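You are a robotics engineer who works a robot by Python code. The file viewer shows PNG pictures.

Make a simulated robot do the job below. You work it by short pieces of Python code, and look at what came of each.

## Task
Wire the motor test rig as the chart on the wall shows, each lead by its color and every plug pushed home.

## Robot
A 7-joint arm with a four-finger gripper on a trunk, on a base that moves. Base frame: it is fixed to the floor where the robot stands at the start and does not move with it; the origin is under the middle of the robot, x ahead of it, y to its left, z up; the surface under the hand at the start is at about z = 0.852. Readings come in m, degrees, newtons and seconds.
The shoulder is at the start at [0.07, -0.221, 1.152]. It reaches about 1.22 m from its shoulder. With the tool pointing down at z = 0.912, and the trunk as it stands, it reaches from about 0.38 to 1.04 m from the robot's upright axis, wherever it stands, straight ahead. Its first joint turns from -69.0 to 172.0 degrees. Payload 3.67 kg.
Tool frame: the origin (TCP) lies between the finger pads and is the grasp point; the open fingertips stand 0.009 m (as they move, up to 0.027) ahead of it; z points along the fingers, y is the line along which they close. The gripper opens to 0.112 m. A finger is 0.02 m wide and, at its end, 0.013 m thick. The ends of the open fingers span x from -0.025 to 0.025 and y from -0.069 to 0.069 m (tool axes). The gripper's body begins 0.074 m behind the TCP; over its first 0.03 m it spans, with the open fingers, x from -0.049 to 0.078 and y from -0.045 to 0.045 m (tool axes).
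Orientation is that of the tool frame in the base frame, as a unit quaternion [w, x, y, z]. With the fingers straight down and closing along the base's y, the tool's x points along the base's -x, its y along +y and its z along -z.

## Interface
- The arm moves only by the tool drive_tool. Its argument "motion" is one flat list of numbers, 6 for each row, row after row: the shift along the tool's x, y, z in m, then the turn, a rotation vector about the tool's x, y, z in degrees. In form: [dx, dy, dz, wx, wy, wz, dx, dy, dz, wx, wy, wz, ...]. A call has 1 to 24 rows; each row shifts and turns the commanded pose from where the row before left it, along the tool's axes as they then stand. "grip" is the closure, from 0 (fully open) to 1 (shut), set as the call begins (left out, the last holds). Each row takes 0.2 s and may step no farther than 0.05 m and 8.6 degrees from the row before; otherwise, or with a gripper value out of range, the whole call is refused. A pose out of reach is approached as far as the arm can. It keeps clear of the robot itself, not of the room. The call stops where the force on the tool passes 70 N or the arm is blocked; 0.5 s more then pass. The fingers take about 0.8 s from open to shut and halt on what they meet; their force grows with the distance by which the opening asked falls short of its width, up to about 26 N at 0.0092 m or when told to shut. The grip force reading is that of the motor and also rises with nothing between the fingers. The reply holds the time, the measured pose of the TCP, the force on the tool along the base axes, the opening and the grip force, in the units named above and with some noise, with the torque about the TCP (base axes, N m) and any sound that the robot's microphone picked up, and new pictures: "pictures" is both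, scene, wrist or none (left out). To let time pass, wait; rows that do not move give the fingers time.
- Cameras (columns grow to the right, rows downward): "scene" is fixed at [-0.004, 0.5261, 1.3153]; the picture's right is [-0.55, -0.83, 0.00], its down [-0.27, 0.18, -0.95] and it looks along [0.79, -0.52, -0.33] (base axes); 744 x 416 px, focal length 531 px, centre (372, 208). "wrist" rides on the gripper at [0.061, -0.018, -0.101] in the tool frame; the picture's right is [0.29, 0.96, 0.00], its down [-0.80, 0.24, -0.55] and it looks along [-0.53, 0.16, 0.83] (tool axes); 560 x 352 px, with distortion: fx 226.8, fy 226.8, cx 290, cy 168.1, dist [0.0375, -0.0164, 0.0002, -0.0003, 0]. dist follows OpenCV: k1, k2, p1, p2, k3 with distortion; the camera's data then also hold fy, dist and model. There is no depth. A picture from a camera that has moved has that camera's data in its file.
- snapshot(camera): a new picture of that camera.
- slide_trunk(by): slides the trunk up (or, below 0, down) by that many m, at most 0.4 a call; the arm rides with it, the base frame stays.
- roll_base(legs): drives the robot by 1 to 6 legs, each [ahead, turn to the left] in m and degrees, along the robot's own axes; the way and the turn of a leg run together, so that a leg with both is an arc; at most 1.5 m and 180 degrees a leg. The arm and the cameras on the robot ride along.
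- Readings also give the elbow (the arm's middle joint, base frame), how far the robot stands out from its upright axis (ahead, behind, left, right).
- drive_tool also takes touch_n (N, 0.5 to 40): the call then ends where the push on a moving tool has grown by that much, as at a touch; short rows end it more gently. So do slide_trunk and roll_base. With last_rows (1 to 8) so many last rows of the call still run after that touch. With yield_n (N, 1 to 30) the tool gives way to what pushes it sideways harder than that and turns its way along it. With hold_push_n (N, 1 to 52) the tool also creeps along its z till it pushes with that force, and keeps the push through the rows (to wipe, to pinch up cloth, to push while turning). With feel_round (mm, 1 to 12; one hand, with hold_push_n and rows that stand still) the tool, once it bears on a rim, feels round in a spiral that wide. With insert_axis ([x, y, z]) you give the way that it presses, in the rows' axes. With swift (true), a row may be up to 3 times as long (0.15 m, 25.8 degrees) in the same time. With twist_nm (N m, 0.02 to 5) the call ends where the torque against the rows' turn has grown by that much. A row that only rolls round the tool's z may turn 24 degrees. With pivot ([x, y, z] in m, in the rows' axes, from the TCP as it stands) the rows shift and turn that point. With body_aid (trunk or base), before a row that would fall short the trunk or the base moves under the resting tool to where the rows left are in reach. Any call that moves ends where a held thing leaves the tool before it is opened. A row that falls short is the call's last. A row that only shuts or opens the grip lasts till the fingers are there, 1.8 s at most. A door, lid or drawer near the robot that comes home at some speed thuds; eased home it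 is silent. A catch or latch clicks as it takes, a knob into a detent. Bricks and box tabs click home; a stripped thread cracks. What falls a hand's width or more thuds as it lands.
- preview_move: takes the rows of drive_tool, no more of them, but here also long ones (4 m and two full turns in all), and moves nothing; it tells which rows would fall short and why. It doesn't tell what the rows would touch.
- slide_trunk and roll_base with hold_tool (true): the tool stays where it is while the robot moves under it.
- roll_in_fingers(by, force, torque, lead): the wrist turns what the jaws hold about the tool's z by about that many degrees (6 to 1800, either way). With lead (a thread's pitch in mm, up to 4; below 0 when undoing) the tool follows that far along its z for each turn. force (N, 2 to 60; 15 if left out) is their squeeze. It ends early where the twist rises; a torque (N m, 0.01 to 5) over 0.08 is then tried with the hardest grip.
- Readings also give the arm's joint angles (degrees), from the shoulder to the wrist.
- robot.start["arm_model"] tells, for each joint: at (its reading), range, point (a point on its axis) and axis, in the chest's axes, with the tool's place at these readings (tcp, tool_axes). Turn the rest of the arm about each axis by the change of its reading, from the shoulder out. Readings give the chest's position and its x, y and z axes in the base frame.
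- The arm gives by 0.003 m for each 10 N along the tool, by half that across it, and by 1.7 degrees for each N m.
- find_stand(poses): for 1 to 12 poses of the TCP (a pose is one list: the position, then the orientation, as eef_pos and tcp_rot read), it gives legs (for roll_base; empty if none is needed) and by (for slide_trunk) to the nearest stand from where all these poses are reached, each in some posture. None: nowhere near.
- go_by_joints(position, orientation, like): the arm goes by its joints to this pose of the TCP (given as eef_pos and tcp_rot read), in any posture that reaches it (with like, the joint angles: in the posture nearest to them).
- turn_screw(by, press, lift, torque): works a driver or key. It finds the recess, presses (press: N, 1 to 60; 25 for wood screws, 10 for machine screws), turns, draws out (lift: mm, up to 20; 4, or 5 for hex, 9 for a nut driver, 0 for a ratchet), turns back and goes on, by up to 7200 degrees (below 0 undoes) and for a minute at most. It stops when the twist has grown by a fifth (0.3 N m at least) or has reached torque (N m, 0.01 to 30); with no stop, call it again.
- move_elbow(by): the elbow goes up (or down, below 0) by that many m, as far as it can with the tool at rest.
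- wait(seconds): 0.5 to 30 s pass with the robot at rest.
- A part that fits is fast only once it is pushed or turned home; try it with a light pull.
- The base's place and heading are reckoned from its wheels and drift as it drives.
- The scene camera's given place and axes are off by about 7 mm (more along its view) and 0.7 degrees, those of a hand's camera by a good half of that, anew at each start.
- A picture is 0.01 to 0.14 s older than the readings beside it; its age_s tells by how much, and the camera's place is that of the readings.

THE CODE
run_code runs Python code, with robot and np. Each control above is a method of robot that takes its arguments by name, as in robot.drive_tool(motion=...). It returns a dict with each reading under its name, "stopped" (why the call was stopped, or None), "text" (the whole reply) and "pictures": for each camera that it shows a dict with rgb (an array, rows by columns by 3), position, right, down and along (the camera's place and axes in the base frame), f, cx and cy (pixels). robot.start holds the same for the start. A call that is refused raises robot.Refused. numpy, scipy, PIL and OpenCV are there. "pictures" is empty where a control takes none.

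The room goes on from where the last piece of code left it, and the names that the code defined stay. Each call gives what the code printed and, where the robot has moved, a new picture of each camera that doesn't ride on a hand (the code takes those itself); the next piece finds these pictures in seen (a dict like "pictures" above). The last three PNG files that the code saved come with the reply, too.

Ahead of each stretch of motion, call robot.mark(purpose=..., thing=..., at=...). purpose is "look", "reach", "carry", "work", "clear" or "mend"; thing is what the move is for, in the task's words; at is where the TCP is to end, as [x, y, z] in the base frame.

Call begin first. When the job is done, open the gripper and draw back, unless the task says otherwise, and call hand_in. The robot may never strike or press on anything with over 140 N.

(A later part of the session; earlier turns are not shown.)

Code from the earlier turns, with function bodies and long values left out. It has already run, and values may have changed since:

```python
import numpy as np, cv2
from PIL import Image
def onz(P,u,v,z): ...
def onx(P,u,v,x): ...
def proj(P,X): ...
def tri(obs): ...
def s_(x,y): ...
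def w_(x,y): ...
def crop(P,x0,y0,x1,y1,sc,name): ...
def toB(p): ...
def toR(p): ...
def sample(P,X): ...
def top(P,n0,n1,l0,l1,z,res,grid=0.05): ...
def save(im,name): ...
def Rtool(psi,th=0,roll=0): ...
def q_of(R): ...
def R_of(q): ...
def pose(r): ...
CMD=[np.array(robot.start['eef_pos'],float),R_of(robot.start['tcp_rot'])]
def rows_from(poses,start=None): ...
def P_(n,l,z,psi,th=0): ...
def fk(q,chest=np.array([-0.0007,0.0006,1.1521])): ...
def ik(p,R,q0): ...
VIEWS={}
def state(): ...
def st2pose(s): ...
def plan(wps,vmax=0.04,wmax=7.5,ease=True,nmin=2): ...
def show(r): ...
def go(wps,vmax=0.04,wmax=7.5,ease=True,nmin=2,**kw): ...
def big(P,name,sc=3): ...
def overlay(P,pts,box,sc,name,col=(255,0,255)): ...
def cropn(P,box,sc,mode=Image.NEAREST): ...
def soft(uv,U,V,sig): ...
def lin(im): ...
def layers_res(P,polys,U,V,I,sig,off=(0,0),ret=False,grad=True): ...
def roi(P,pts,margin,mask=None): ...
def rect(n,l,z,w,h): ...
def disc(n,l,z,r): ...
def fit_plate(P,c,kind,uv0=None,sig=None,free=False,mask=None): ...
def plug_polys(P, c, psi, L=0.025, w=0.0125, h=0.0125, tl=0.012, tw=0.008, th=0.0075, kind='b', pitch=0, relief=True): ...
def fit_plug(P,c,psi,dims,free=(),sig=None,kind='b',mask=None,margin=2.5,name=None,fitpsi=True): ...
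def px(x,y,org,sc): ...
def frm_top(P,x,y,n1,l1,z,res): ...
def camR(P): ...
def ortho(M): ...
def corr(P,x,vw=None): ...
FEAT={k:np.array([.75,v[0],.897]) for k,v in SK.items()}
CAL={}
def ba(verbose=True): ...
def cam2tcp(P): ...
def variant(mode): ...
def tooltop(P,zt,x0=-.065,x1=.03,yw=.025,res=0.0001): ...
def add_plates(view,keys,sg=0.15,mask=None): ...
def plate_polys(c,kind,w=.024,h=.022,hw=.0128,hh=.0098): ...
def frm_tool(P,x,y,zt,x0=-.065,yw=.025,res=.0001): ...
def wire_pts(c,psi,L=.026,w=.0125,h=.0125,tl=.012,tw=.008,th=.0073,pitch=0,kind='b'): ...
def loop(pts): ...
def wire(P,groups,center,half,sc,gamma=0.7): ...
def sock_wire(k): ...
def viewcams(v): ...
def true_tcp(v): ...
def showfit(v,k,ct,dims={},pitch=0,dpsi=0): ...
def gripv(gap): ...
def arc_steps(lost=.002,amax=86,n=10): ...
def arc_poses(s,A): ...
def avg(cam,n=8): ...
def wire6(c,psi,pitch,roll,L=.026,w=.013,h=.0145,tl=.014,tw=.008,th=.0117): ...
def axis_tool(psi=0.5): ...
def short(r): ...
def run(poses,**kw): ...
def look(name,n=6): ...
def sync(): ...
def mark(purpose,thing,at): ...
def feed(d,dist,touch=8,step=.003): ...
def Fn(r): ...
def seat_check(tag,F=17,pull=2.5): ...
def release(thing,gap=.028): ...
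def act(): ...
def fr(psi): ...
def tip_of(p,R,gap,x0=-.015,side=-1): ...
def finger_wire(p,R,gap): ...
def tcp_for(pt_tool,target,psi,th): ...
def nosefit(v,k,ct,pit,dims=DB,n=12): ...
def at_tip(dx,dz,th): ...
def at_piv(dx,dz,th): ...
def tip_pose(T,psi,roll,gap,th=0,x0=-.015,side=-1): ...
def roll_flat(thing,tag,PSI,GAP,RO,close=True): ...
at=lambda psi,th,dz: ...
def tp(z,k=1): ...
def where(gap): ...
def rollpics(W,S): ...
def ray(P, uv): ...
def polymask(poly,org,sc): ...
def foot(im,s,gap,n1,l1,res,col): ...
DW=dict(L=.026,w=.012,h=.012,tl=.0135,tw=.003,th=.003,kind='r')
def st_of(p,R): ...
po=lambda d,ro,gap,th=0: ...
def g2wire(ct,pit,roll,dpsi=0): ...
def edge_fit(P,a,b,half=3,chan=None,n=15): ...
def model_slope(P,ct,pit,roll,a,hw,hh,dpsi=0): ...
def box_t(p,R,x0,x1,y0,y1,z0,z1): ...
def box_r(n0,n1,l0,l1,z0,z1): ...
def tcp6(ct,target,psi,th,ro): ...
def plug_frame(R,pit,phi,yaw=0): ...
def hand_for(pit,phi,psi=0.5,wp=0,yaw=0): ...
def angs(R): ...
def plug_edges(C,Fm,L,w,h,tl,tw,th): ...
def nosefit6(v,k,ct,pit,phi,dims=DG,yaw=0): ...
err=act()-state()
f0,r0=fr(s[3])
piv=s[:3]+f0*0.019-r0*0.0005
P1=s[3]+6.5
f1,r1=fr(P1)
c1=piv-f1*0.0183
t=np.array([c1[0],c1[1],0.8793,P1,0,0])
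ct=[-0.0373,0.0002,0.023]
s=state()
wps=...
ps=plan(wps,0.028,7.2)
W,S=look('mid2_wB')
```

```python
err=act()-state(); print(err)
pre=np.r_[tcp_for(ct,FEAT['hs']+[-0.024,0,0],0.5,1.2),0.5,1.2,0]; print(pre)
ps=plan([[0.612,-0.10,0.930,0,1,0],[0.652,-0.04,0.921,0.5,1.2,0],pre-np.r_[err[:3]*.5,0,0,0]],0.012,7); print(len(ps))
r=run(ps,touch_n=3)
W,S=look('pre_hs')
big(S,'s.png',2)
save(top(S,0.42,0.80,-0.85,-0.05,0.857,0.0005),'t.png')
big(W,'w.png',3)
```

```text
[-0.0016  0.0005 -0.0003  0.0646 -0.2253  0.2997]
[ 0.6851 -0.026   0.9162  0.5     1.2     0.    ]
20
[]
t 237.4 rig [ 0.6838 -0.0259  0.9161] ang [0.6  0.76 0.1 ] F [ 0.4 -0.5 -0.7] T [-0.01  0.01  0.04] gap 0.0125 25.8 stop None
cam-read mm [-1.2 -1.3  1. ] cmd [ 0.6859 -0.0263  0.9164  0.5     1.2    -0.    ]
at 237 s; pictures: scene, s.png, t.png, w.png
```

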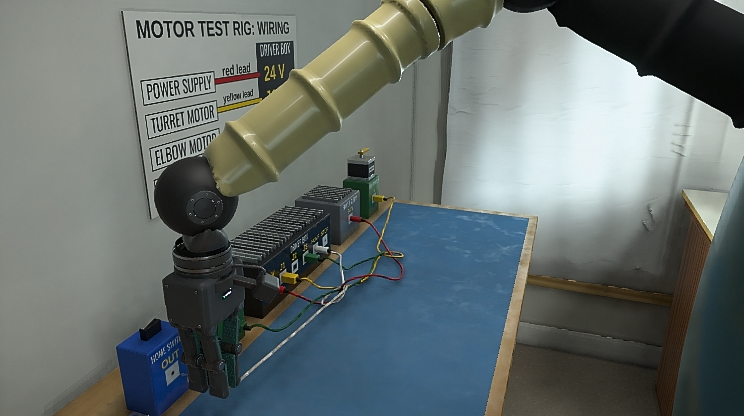

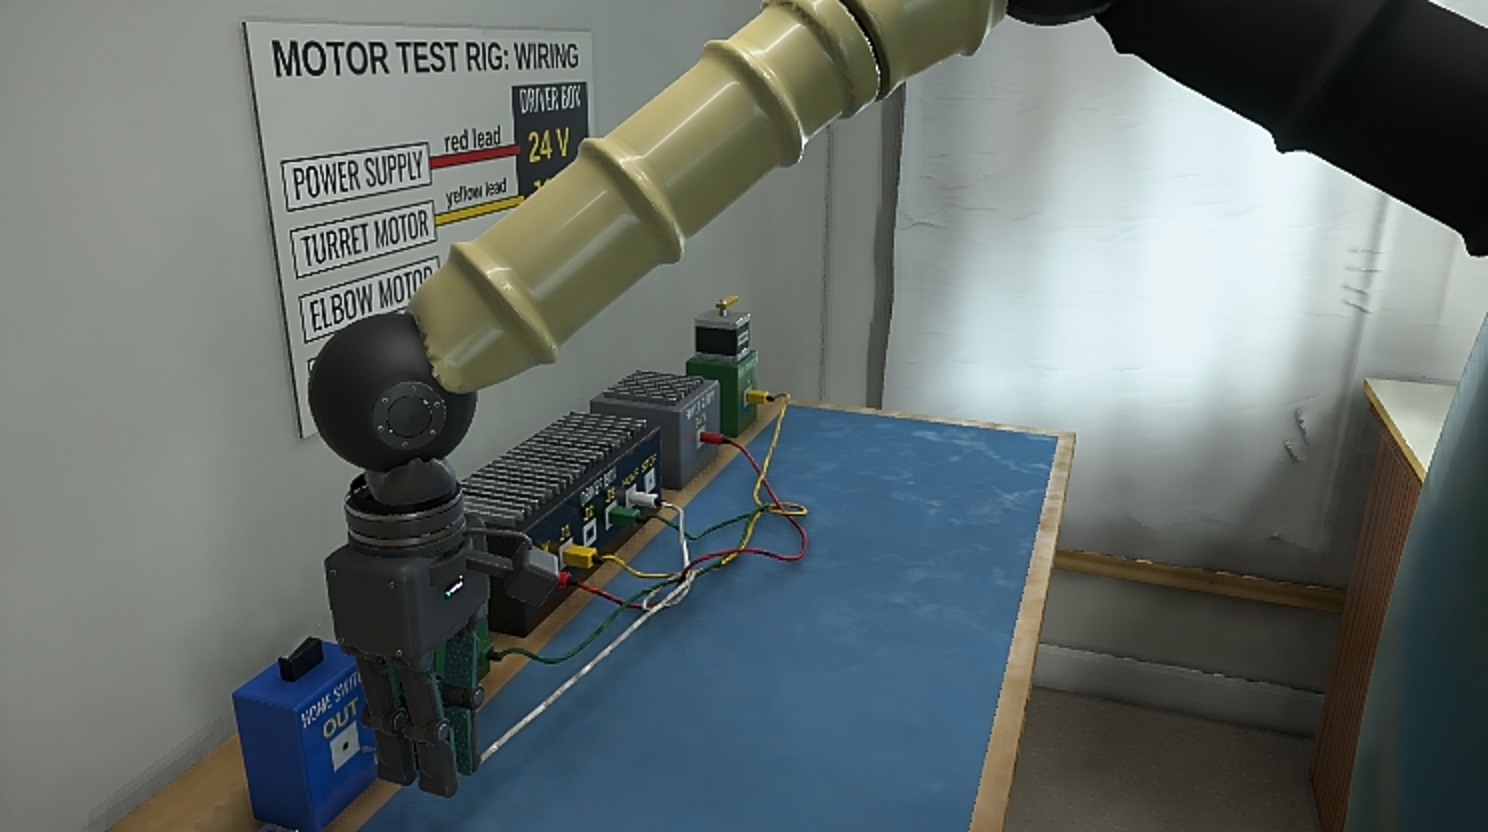

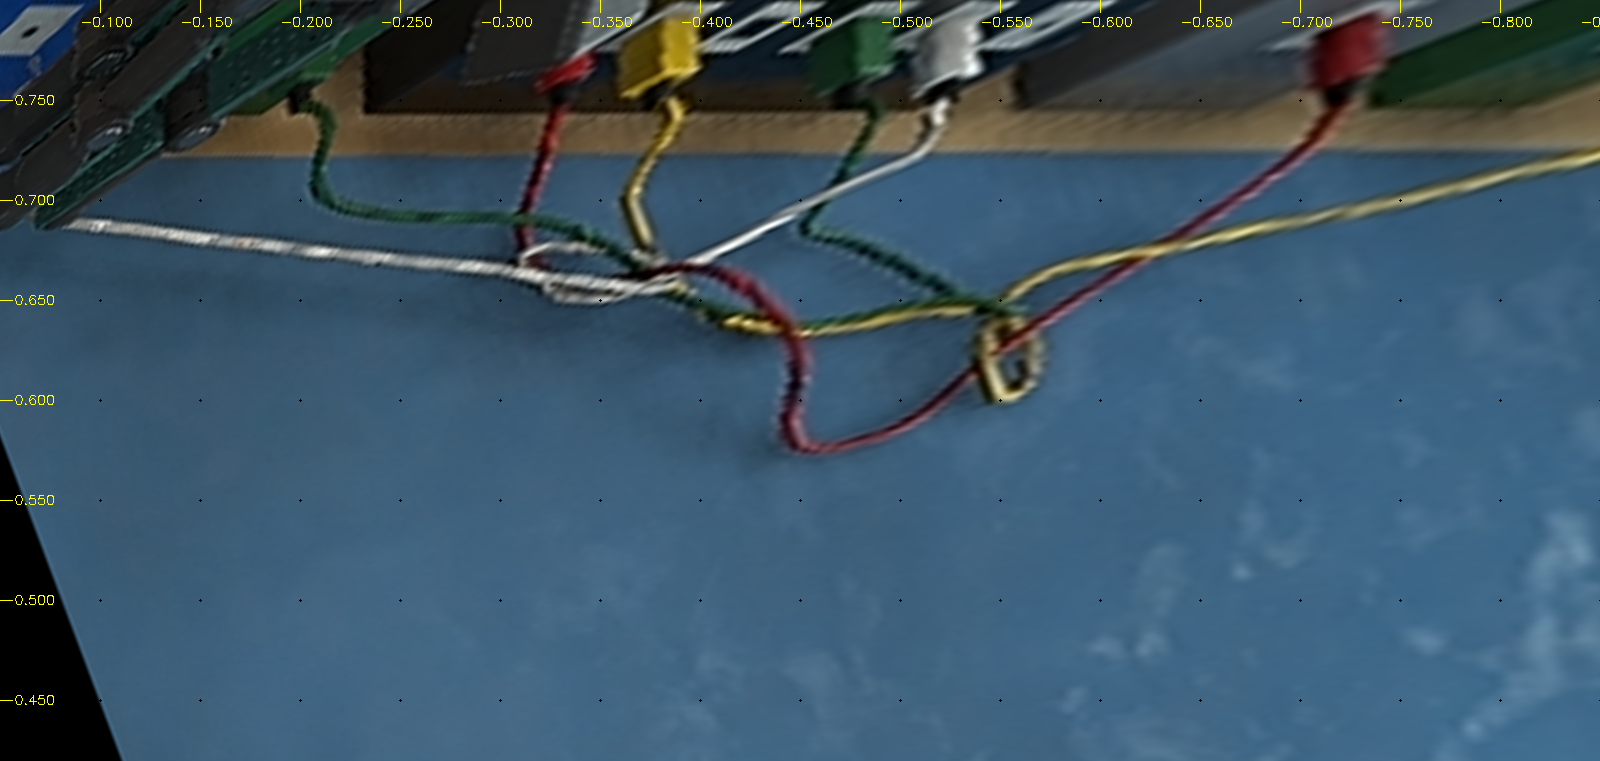

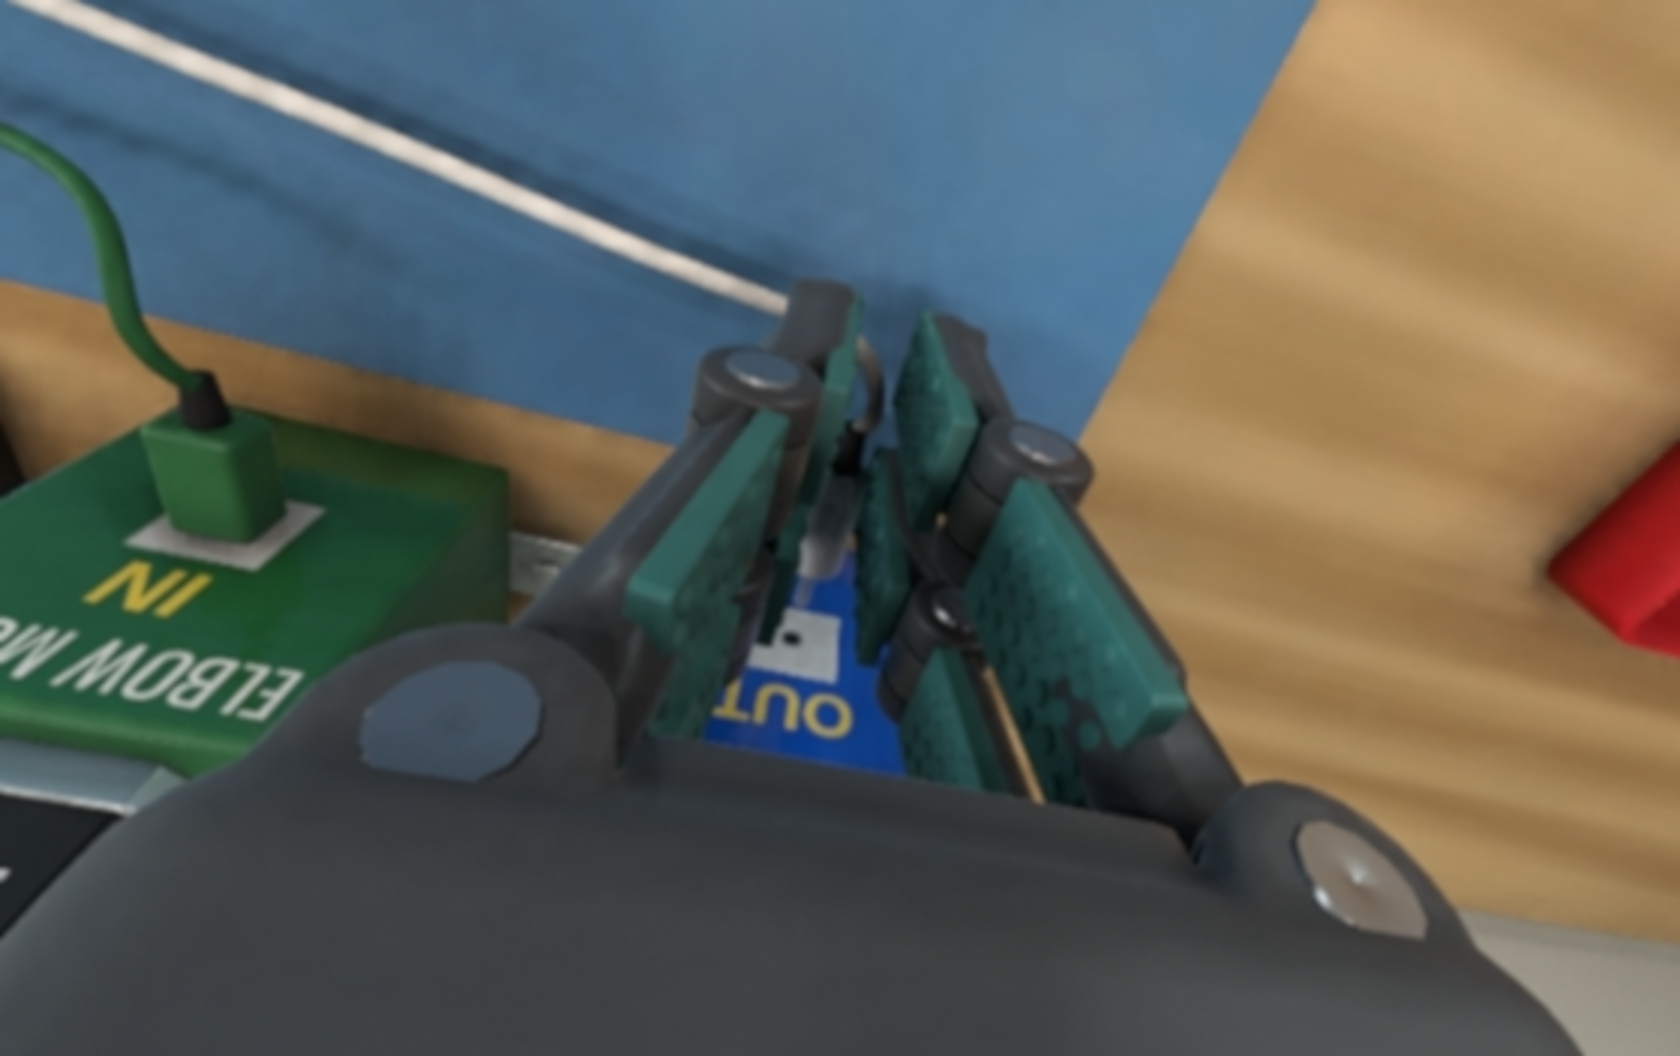

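```python
m=polymask([(700,540),(900,540),(900,606),(822,606),(815,612),(785,610),(779,650),(745,652),(735,700),(700,700)],(0,0),3)
add_plates('pre_hs',['hs'],0.2,mask=m); ba(False); print(CAL['Vw']['pre_hs'].round(2),FEAT['hs'])
nosefit('pre_hs','hs',ct,-1,DW)
```

```text
pre_hs hs [263.57 212.77] [1.4  0.27] 0.037
[ 0.3  -0.32 -0.01 -0.01 -0.01 -0.03] [ 0.747  -0.0249  0.8939]
front [ 0.7215 -0.0257  0.8936] tip [ 0.735  -0.0255  0.8935] socket-tip mm [12.02  0.6   0.35]
crop origin 172 359 scale 27
crop origin 238 156 scale 14
at 237 s; pictures: b.png, a.png
```

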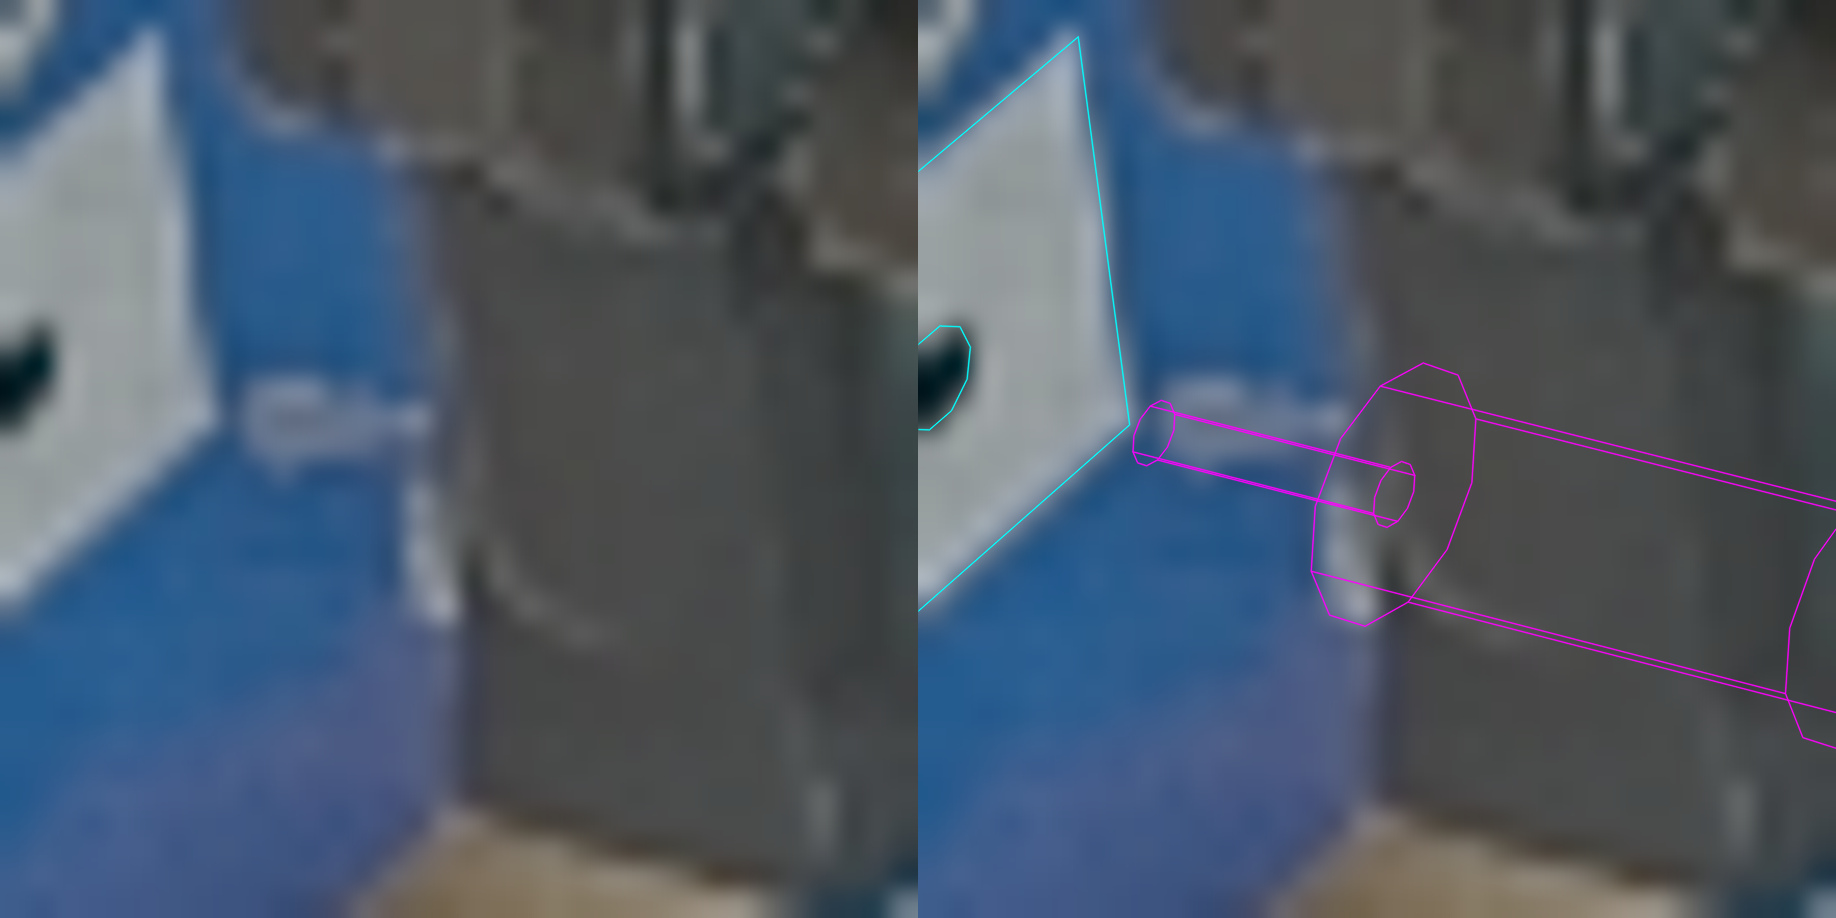

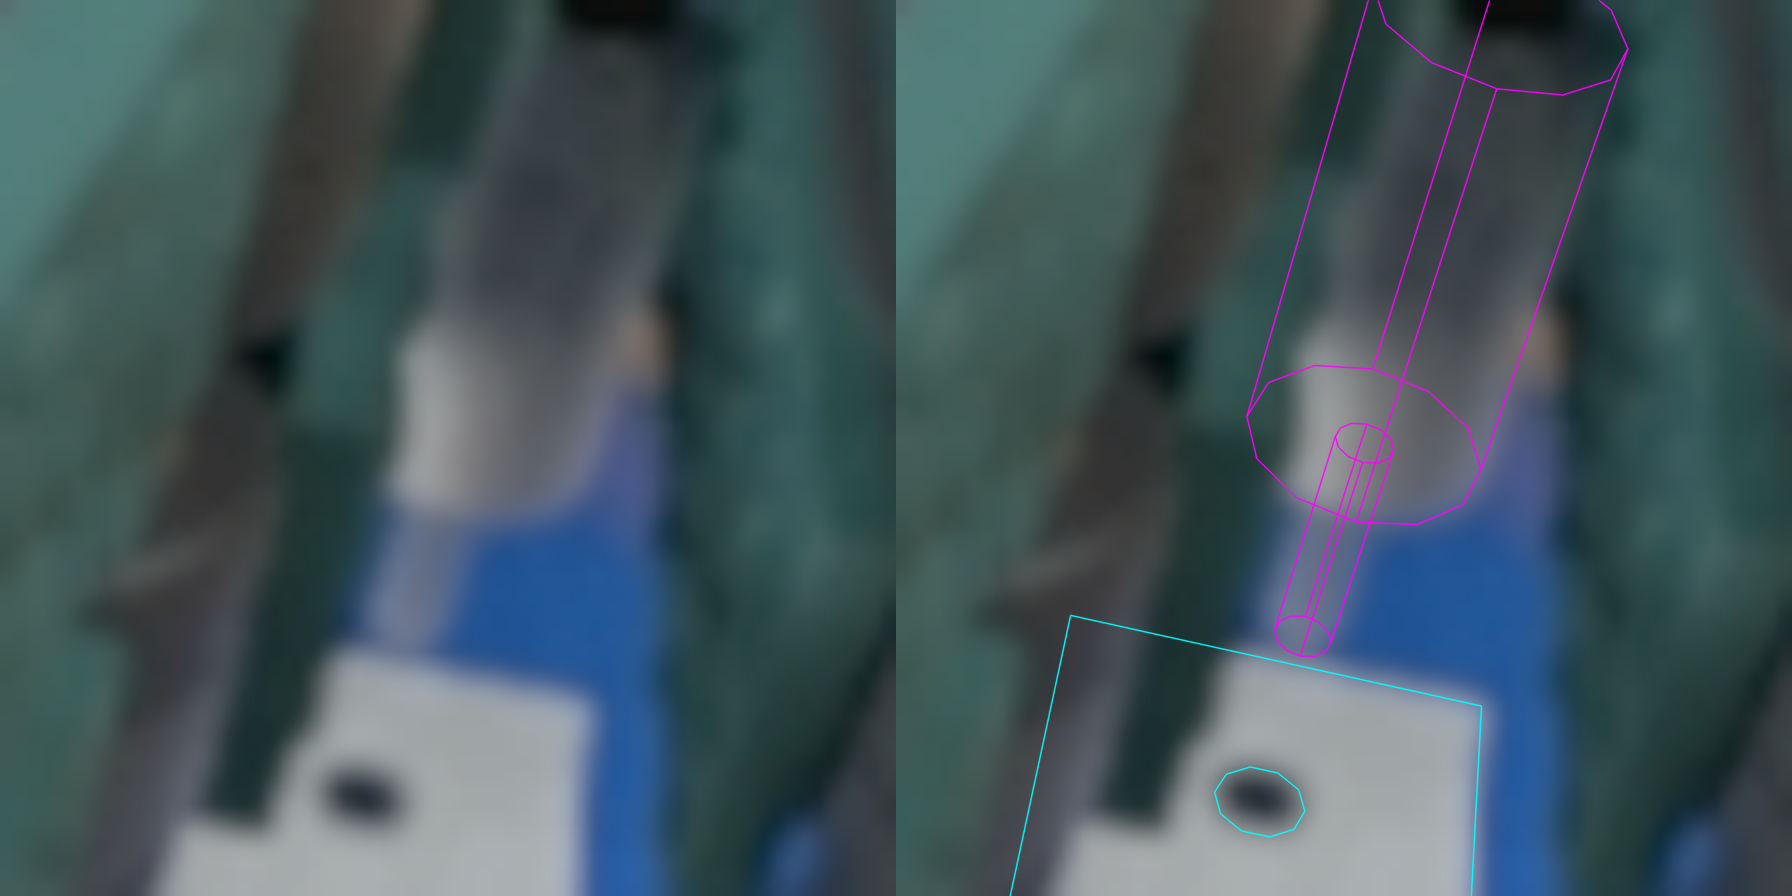

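```python
s=state(); t=s+[0.0095,0.0004,-0.0004,0,0,0]
r=run([st2pose(s+(t-s)*.55),st2pose(s+(t-s)*.9),st2pose(t)])
W,S=look('pre2_hs')
ct=[-0.0365,0.0003,0.0225]
nosefit('pre2_hs','hs',ct,-0.5,DW)
save(cropn(W,(245,170,295,230),20,Image.BICUBIC),'c.png')
```

```text
[]
t 238.3 rig [ 0.6924 -0.0266  0.9156] ang [ 0.6   0.72 -0.  ] F [-0.  -0.4 -0.1] T [ 0.01 -0.01  0.  ] gap 0.0125 25.3 stop None
cam-read mm [ 0.4 -0.4  1.1] cmd [ 0.6954 -0.0259  0.916   0.5     1.2    -0.    ]
front [ 0.7292 -0.0259  0.8936] tip [ 0.7427 -0.0257  0.8936] socket-tip mm [4.29 0.79 0.27]
crop origin 167 358 scale 27
crop origin 238 155 scale 14
at 238 s; pictures: scene, b.png, a.png, c.png
```

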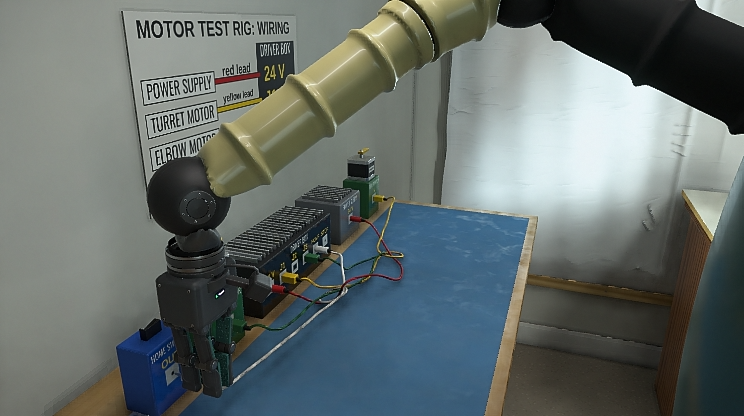

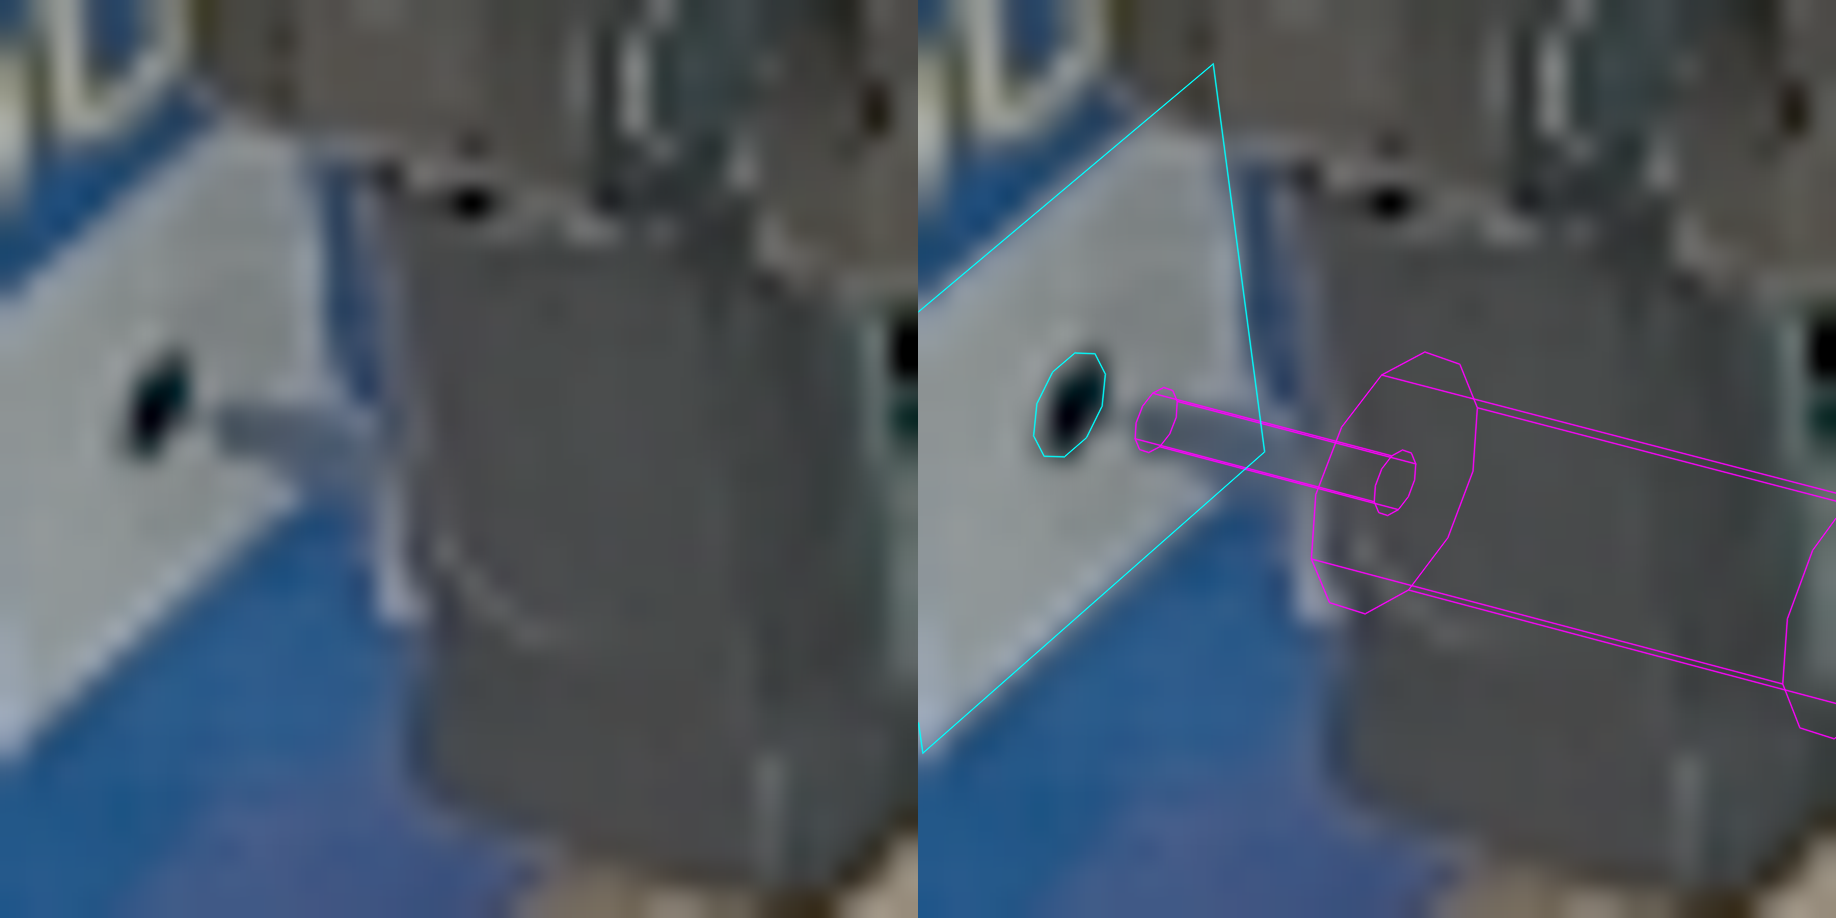

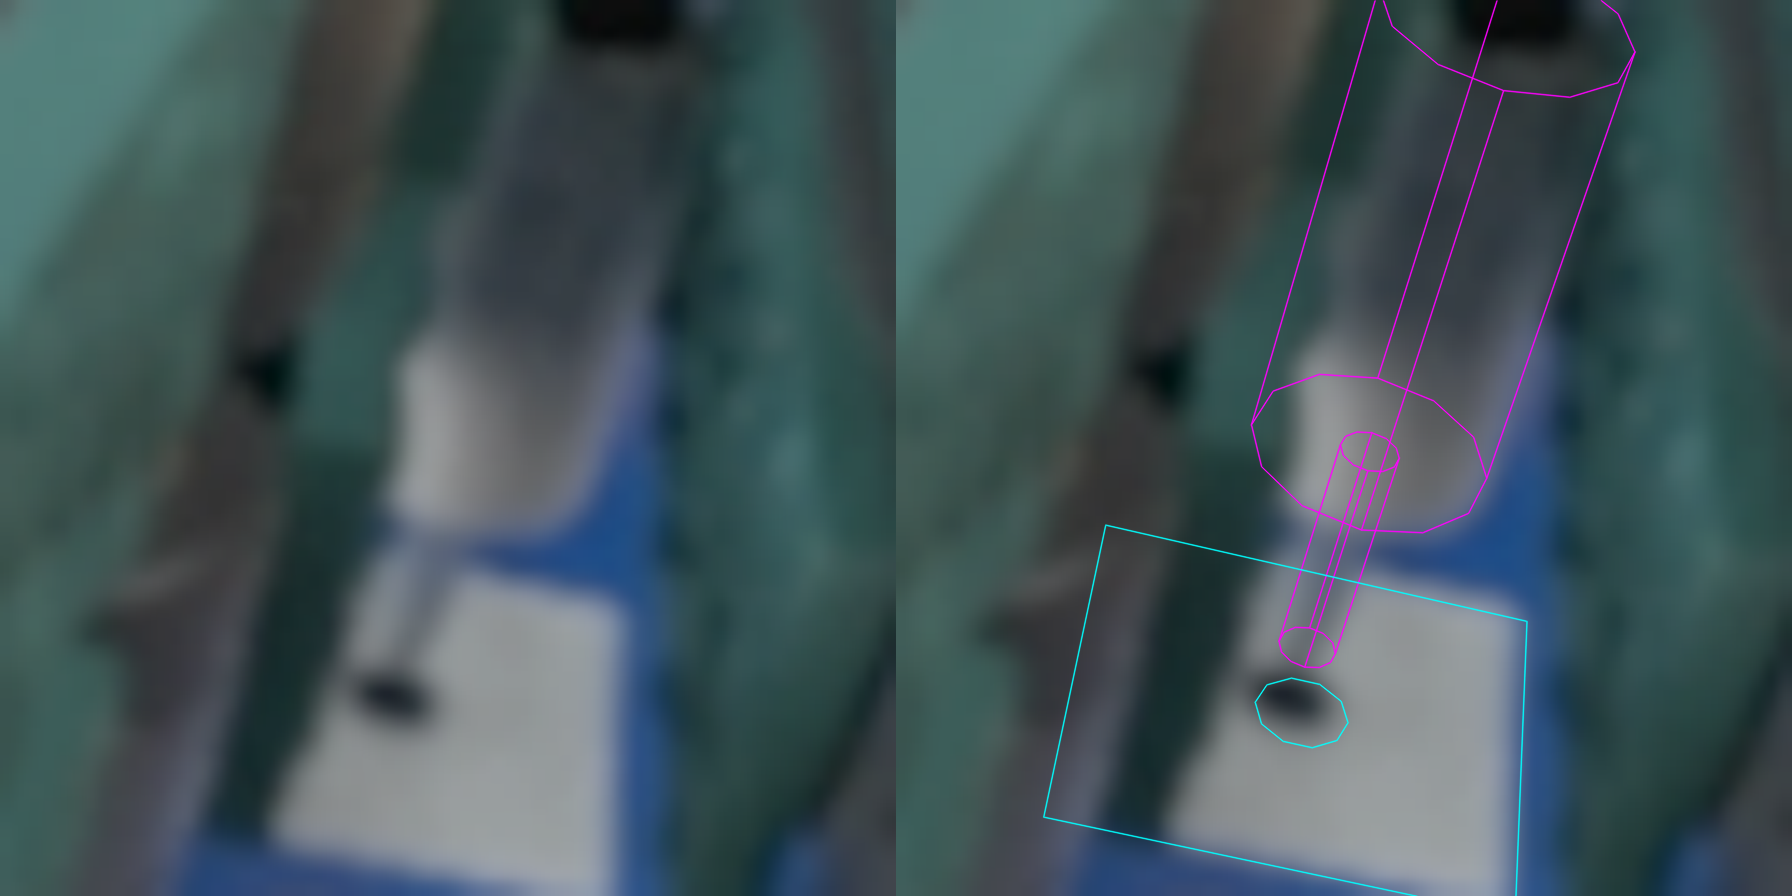

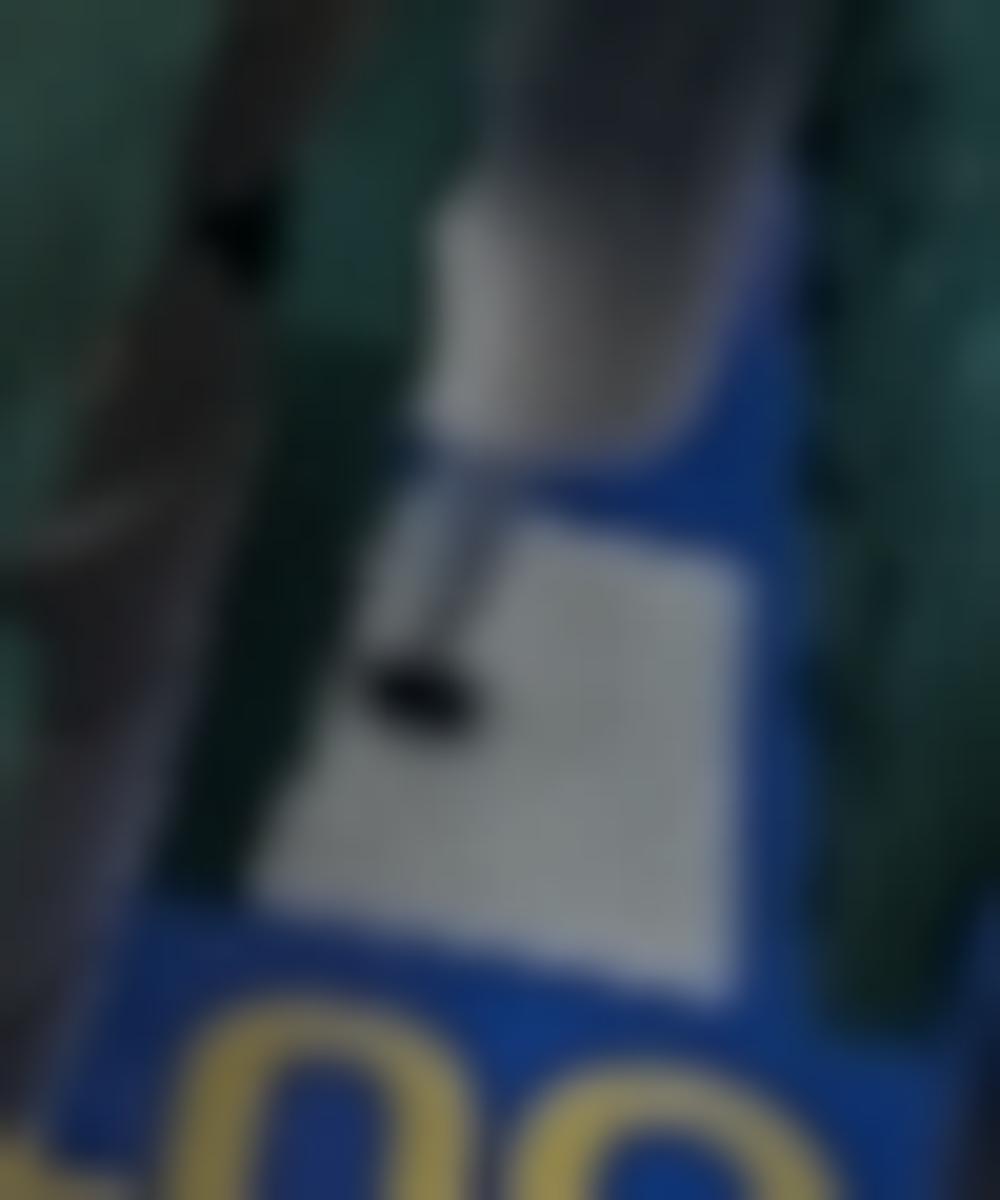

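```python
mark('work','white lead plug into HOME SWITCH',tcp_for(ct,FEAT['hs'],0.5,1))
s=state(); f,_=fr(0.5)
d=np.array([0,0.0002,0.0001,0,0,0])
r=run([st2pose(s+d+np.r_[f*x,0,0,0]) for x in (0.002,0.0045,0.007,0.010,0.013,0.016,0.0185)],touch_n=6)
W,S=look('in_hs')
nosefit('in_hs','hs',ct,-0.5,DW)
```

```text
["stopped in row 6: the force on the tool changed by as much as was asked; the commanded pose now lies on the row's line, as far along as the tool got"]
t 240.1 rig [ 0.7045 -0.0256  0.915 ] ang [0.49 1.02 0.14] F [ 1.7 -1.   0.8] T [-0.01 -0.06 -0.01] gap 0.0125 25.7 stop stopped in row 6: the force on the tool changed by as much as was asked; the commanded pose now lies on the row's line, as far along as the tool got
cam-read mm [-0.8  0.2  0.3] cmd [ 0.7045 -0.0256  0.915   0.4924  1.0156  0.1408]
front [ 0.7414 -0.0249  0.8932] tip [ 0.7549 -0.0248  0.8933] socket-tip mm [-7.9  -0.12  0.61]
crop origin 158 356 scale 27
crop origin 238 155 scale 14
at 240 s; pictures: scene, b.png, a.png
```

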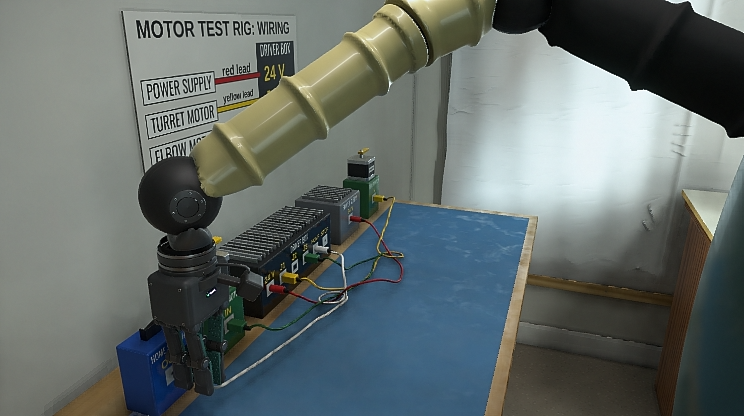

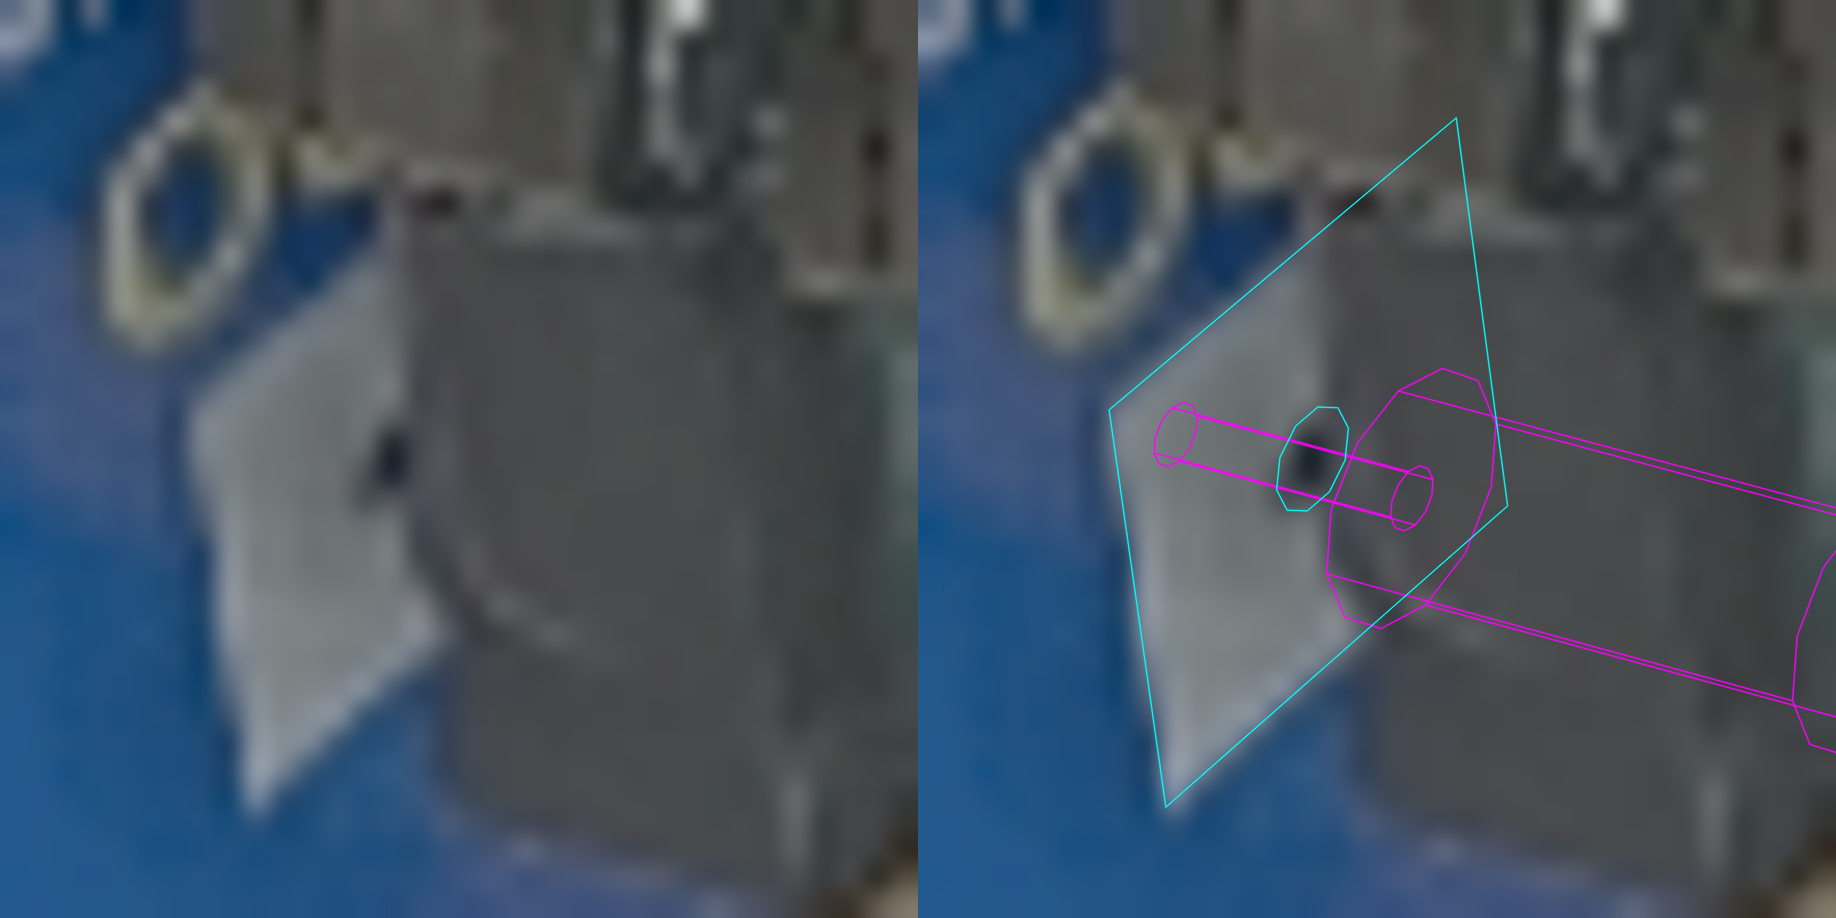

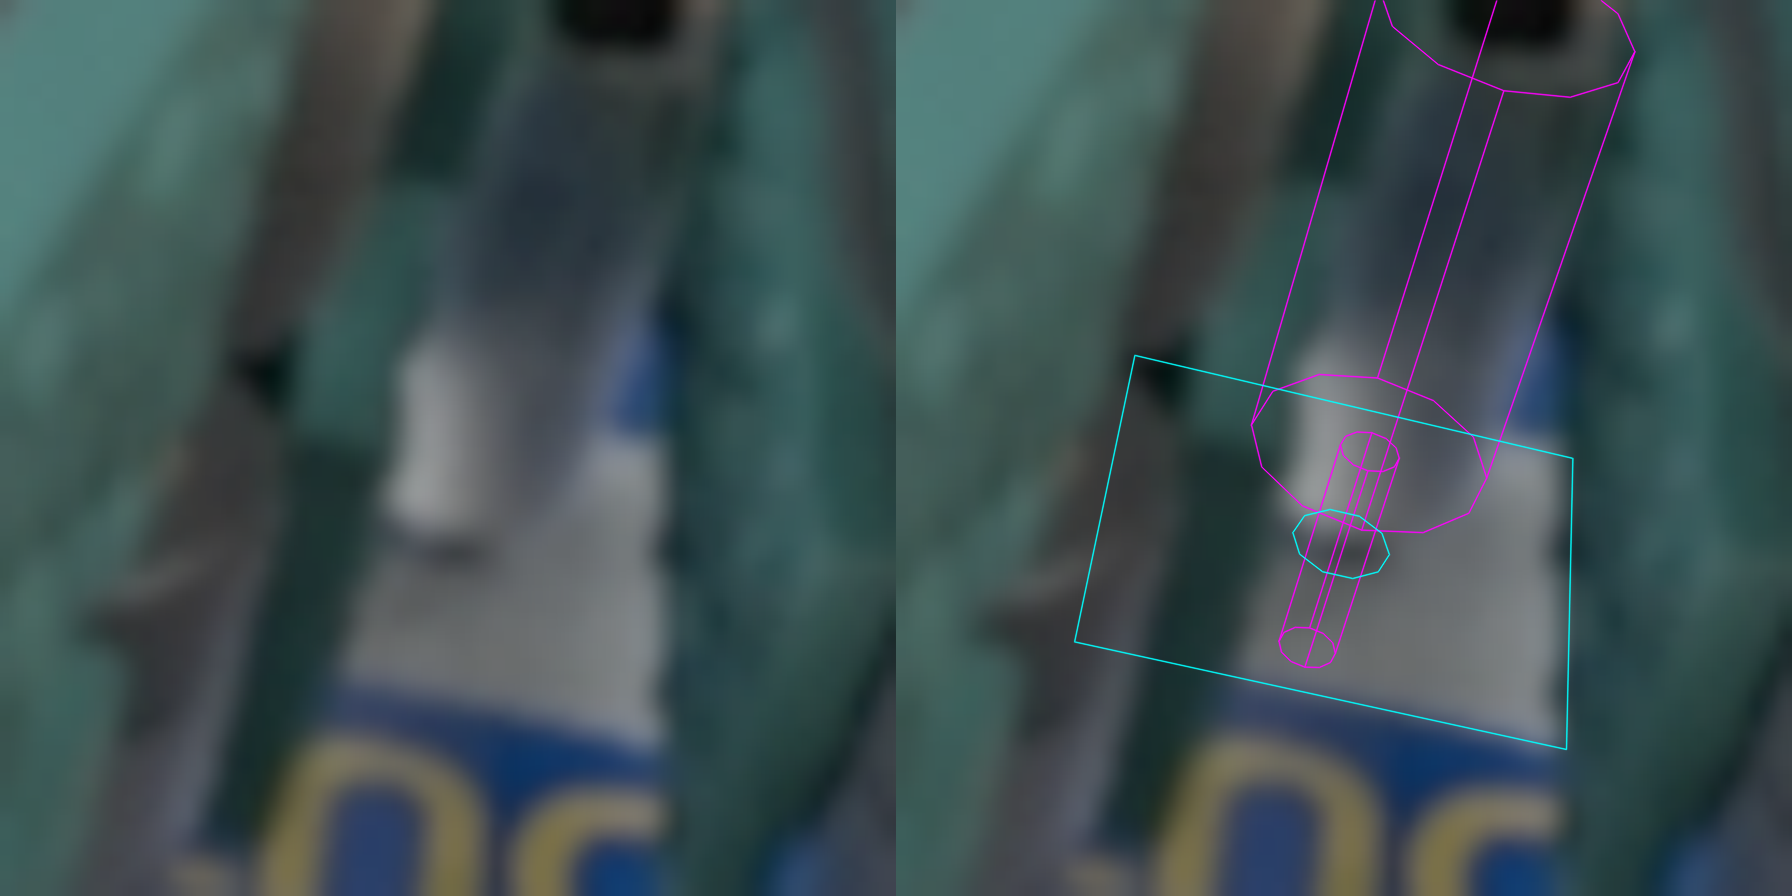

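```python
r=run([tuple(CMD)]*8,hold_push_n=19,insert_axis=axis_tool())
W,S=look('home_hs')
nosefit('home_hs','hs',ct,-0.5,DW)
if 'snap' in r['text']:
    seat_check('hs',F=19,pull=2.3)
    save(np.hstack([(255*(cropn(VIEWS[k][0],(245,160,305,215),10,Image.BICUBIC)/255.)**.6).astype(np.uint8) for k in ['home_hs','pull_hs','pull_HOME']]),'c.png')
```

```text
['mean force: [-8.38, -8.93, 1.22]', 'heard: snap']
t 242.2 rig [ 0.7097 -0.025   0.916 ] ang [ 0.45 -0.   -0.36] F [-17.4  -2.8   2.5] T [-0.06  0.34 -0.14] gap 0.0125 25.7 stop None
cam-read mm [0.2 1.4 0.2] cmd [ 0.7097 -0.025   0.916   0.4545 -0.0014 -0.3622]
front [ 0.7462 -0.0246  0.8935] tip [ 0.7597 -0.0245  0.8934] socket-tip mm [-12.71  -0.49   0.51]
crop origin 155 356 scale 27
crop origin 238 155 scale 14
cam-read mm [0.2 1.4 0.2] cmd [ 0.7097 -0.025   0.916   0.4545 -0.0014 -0.3622]
[]
t 243.1 rig [ 0.7104 -0.0253  0.9153] ang [0.24 1.12 0.11] F [3.3 1.7 0.4] T [0.04 0.01 0.06] gap 0.0125 26.0 stop None
cam-read mm [-0.6  0.1 -0.1] cmd [ 0.7027 -0.0254  0.916   0.4545 -0.0014 -0.3622]
at 243 s; pictures: scene, b.png, a.png, c.png
```

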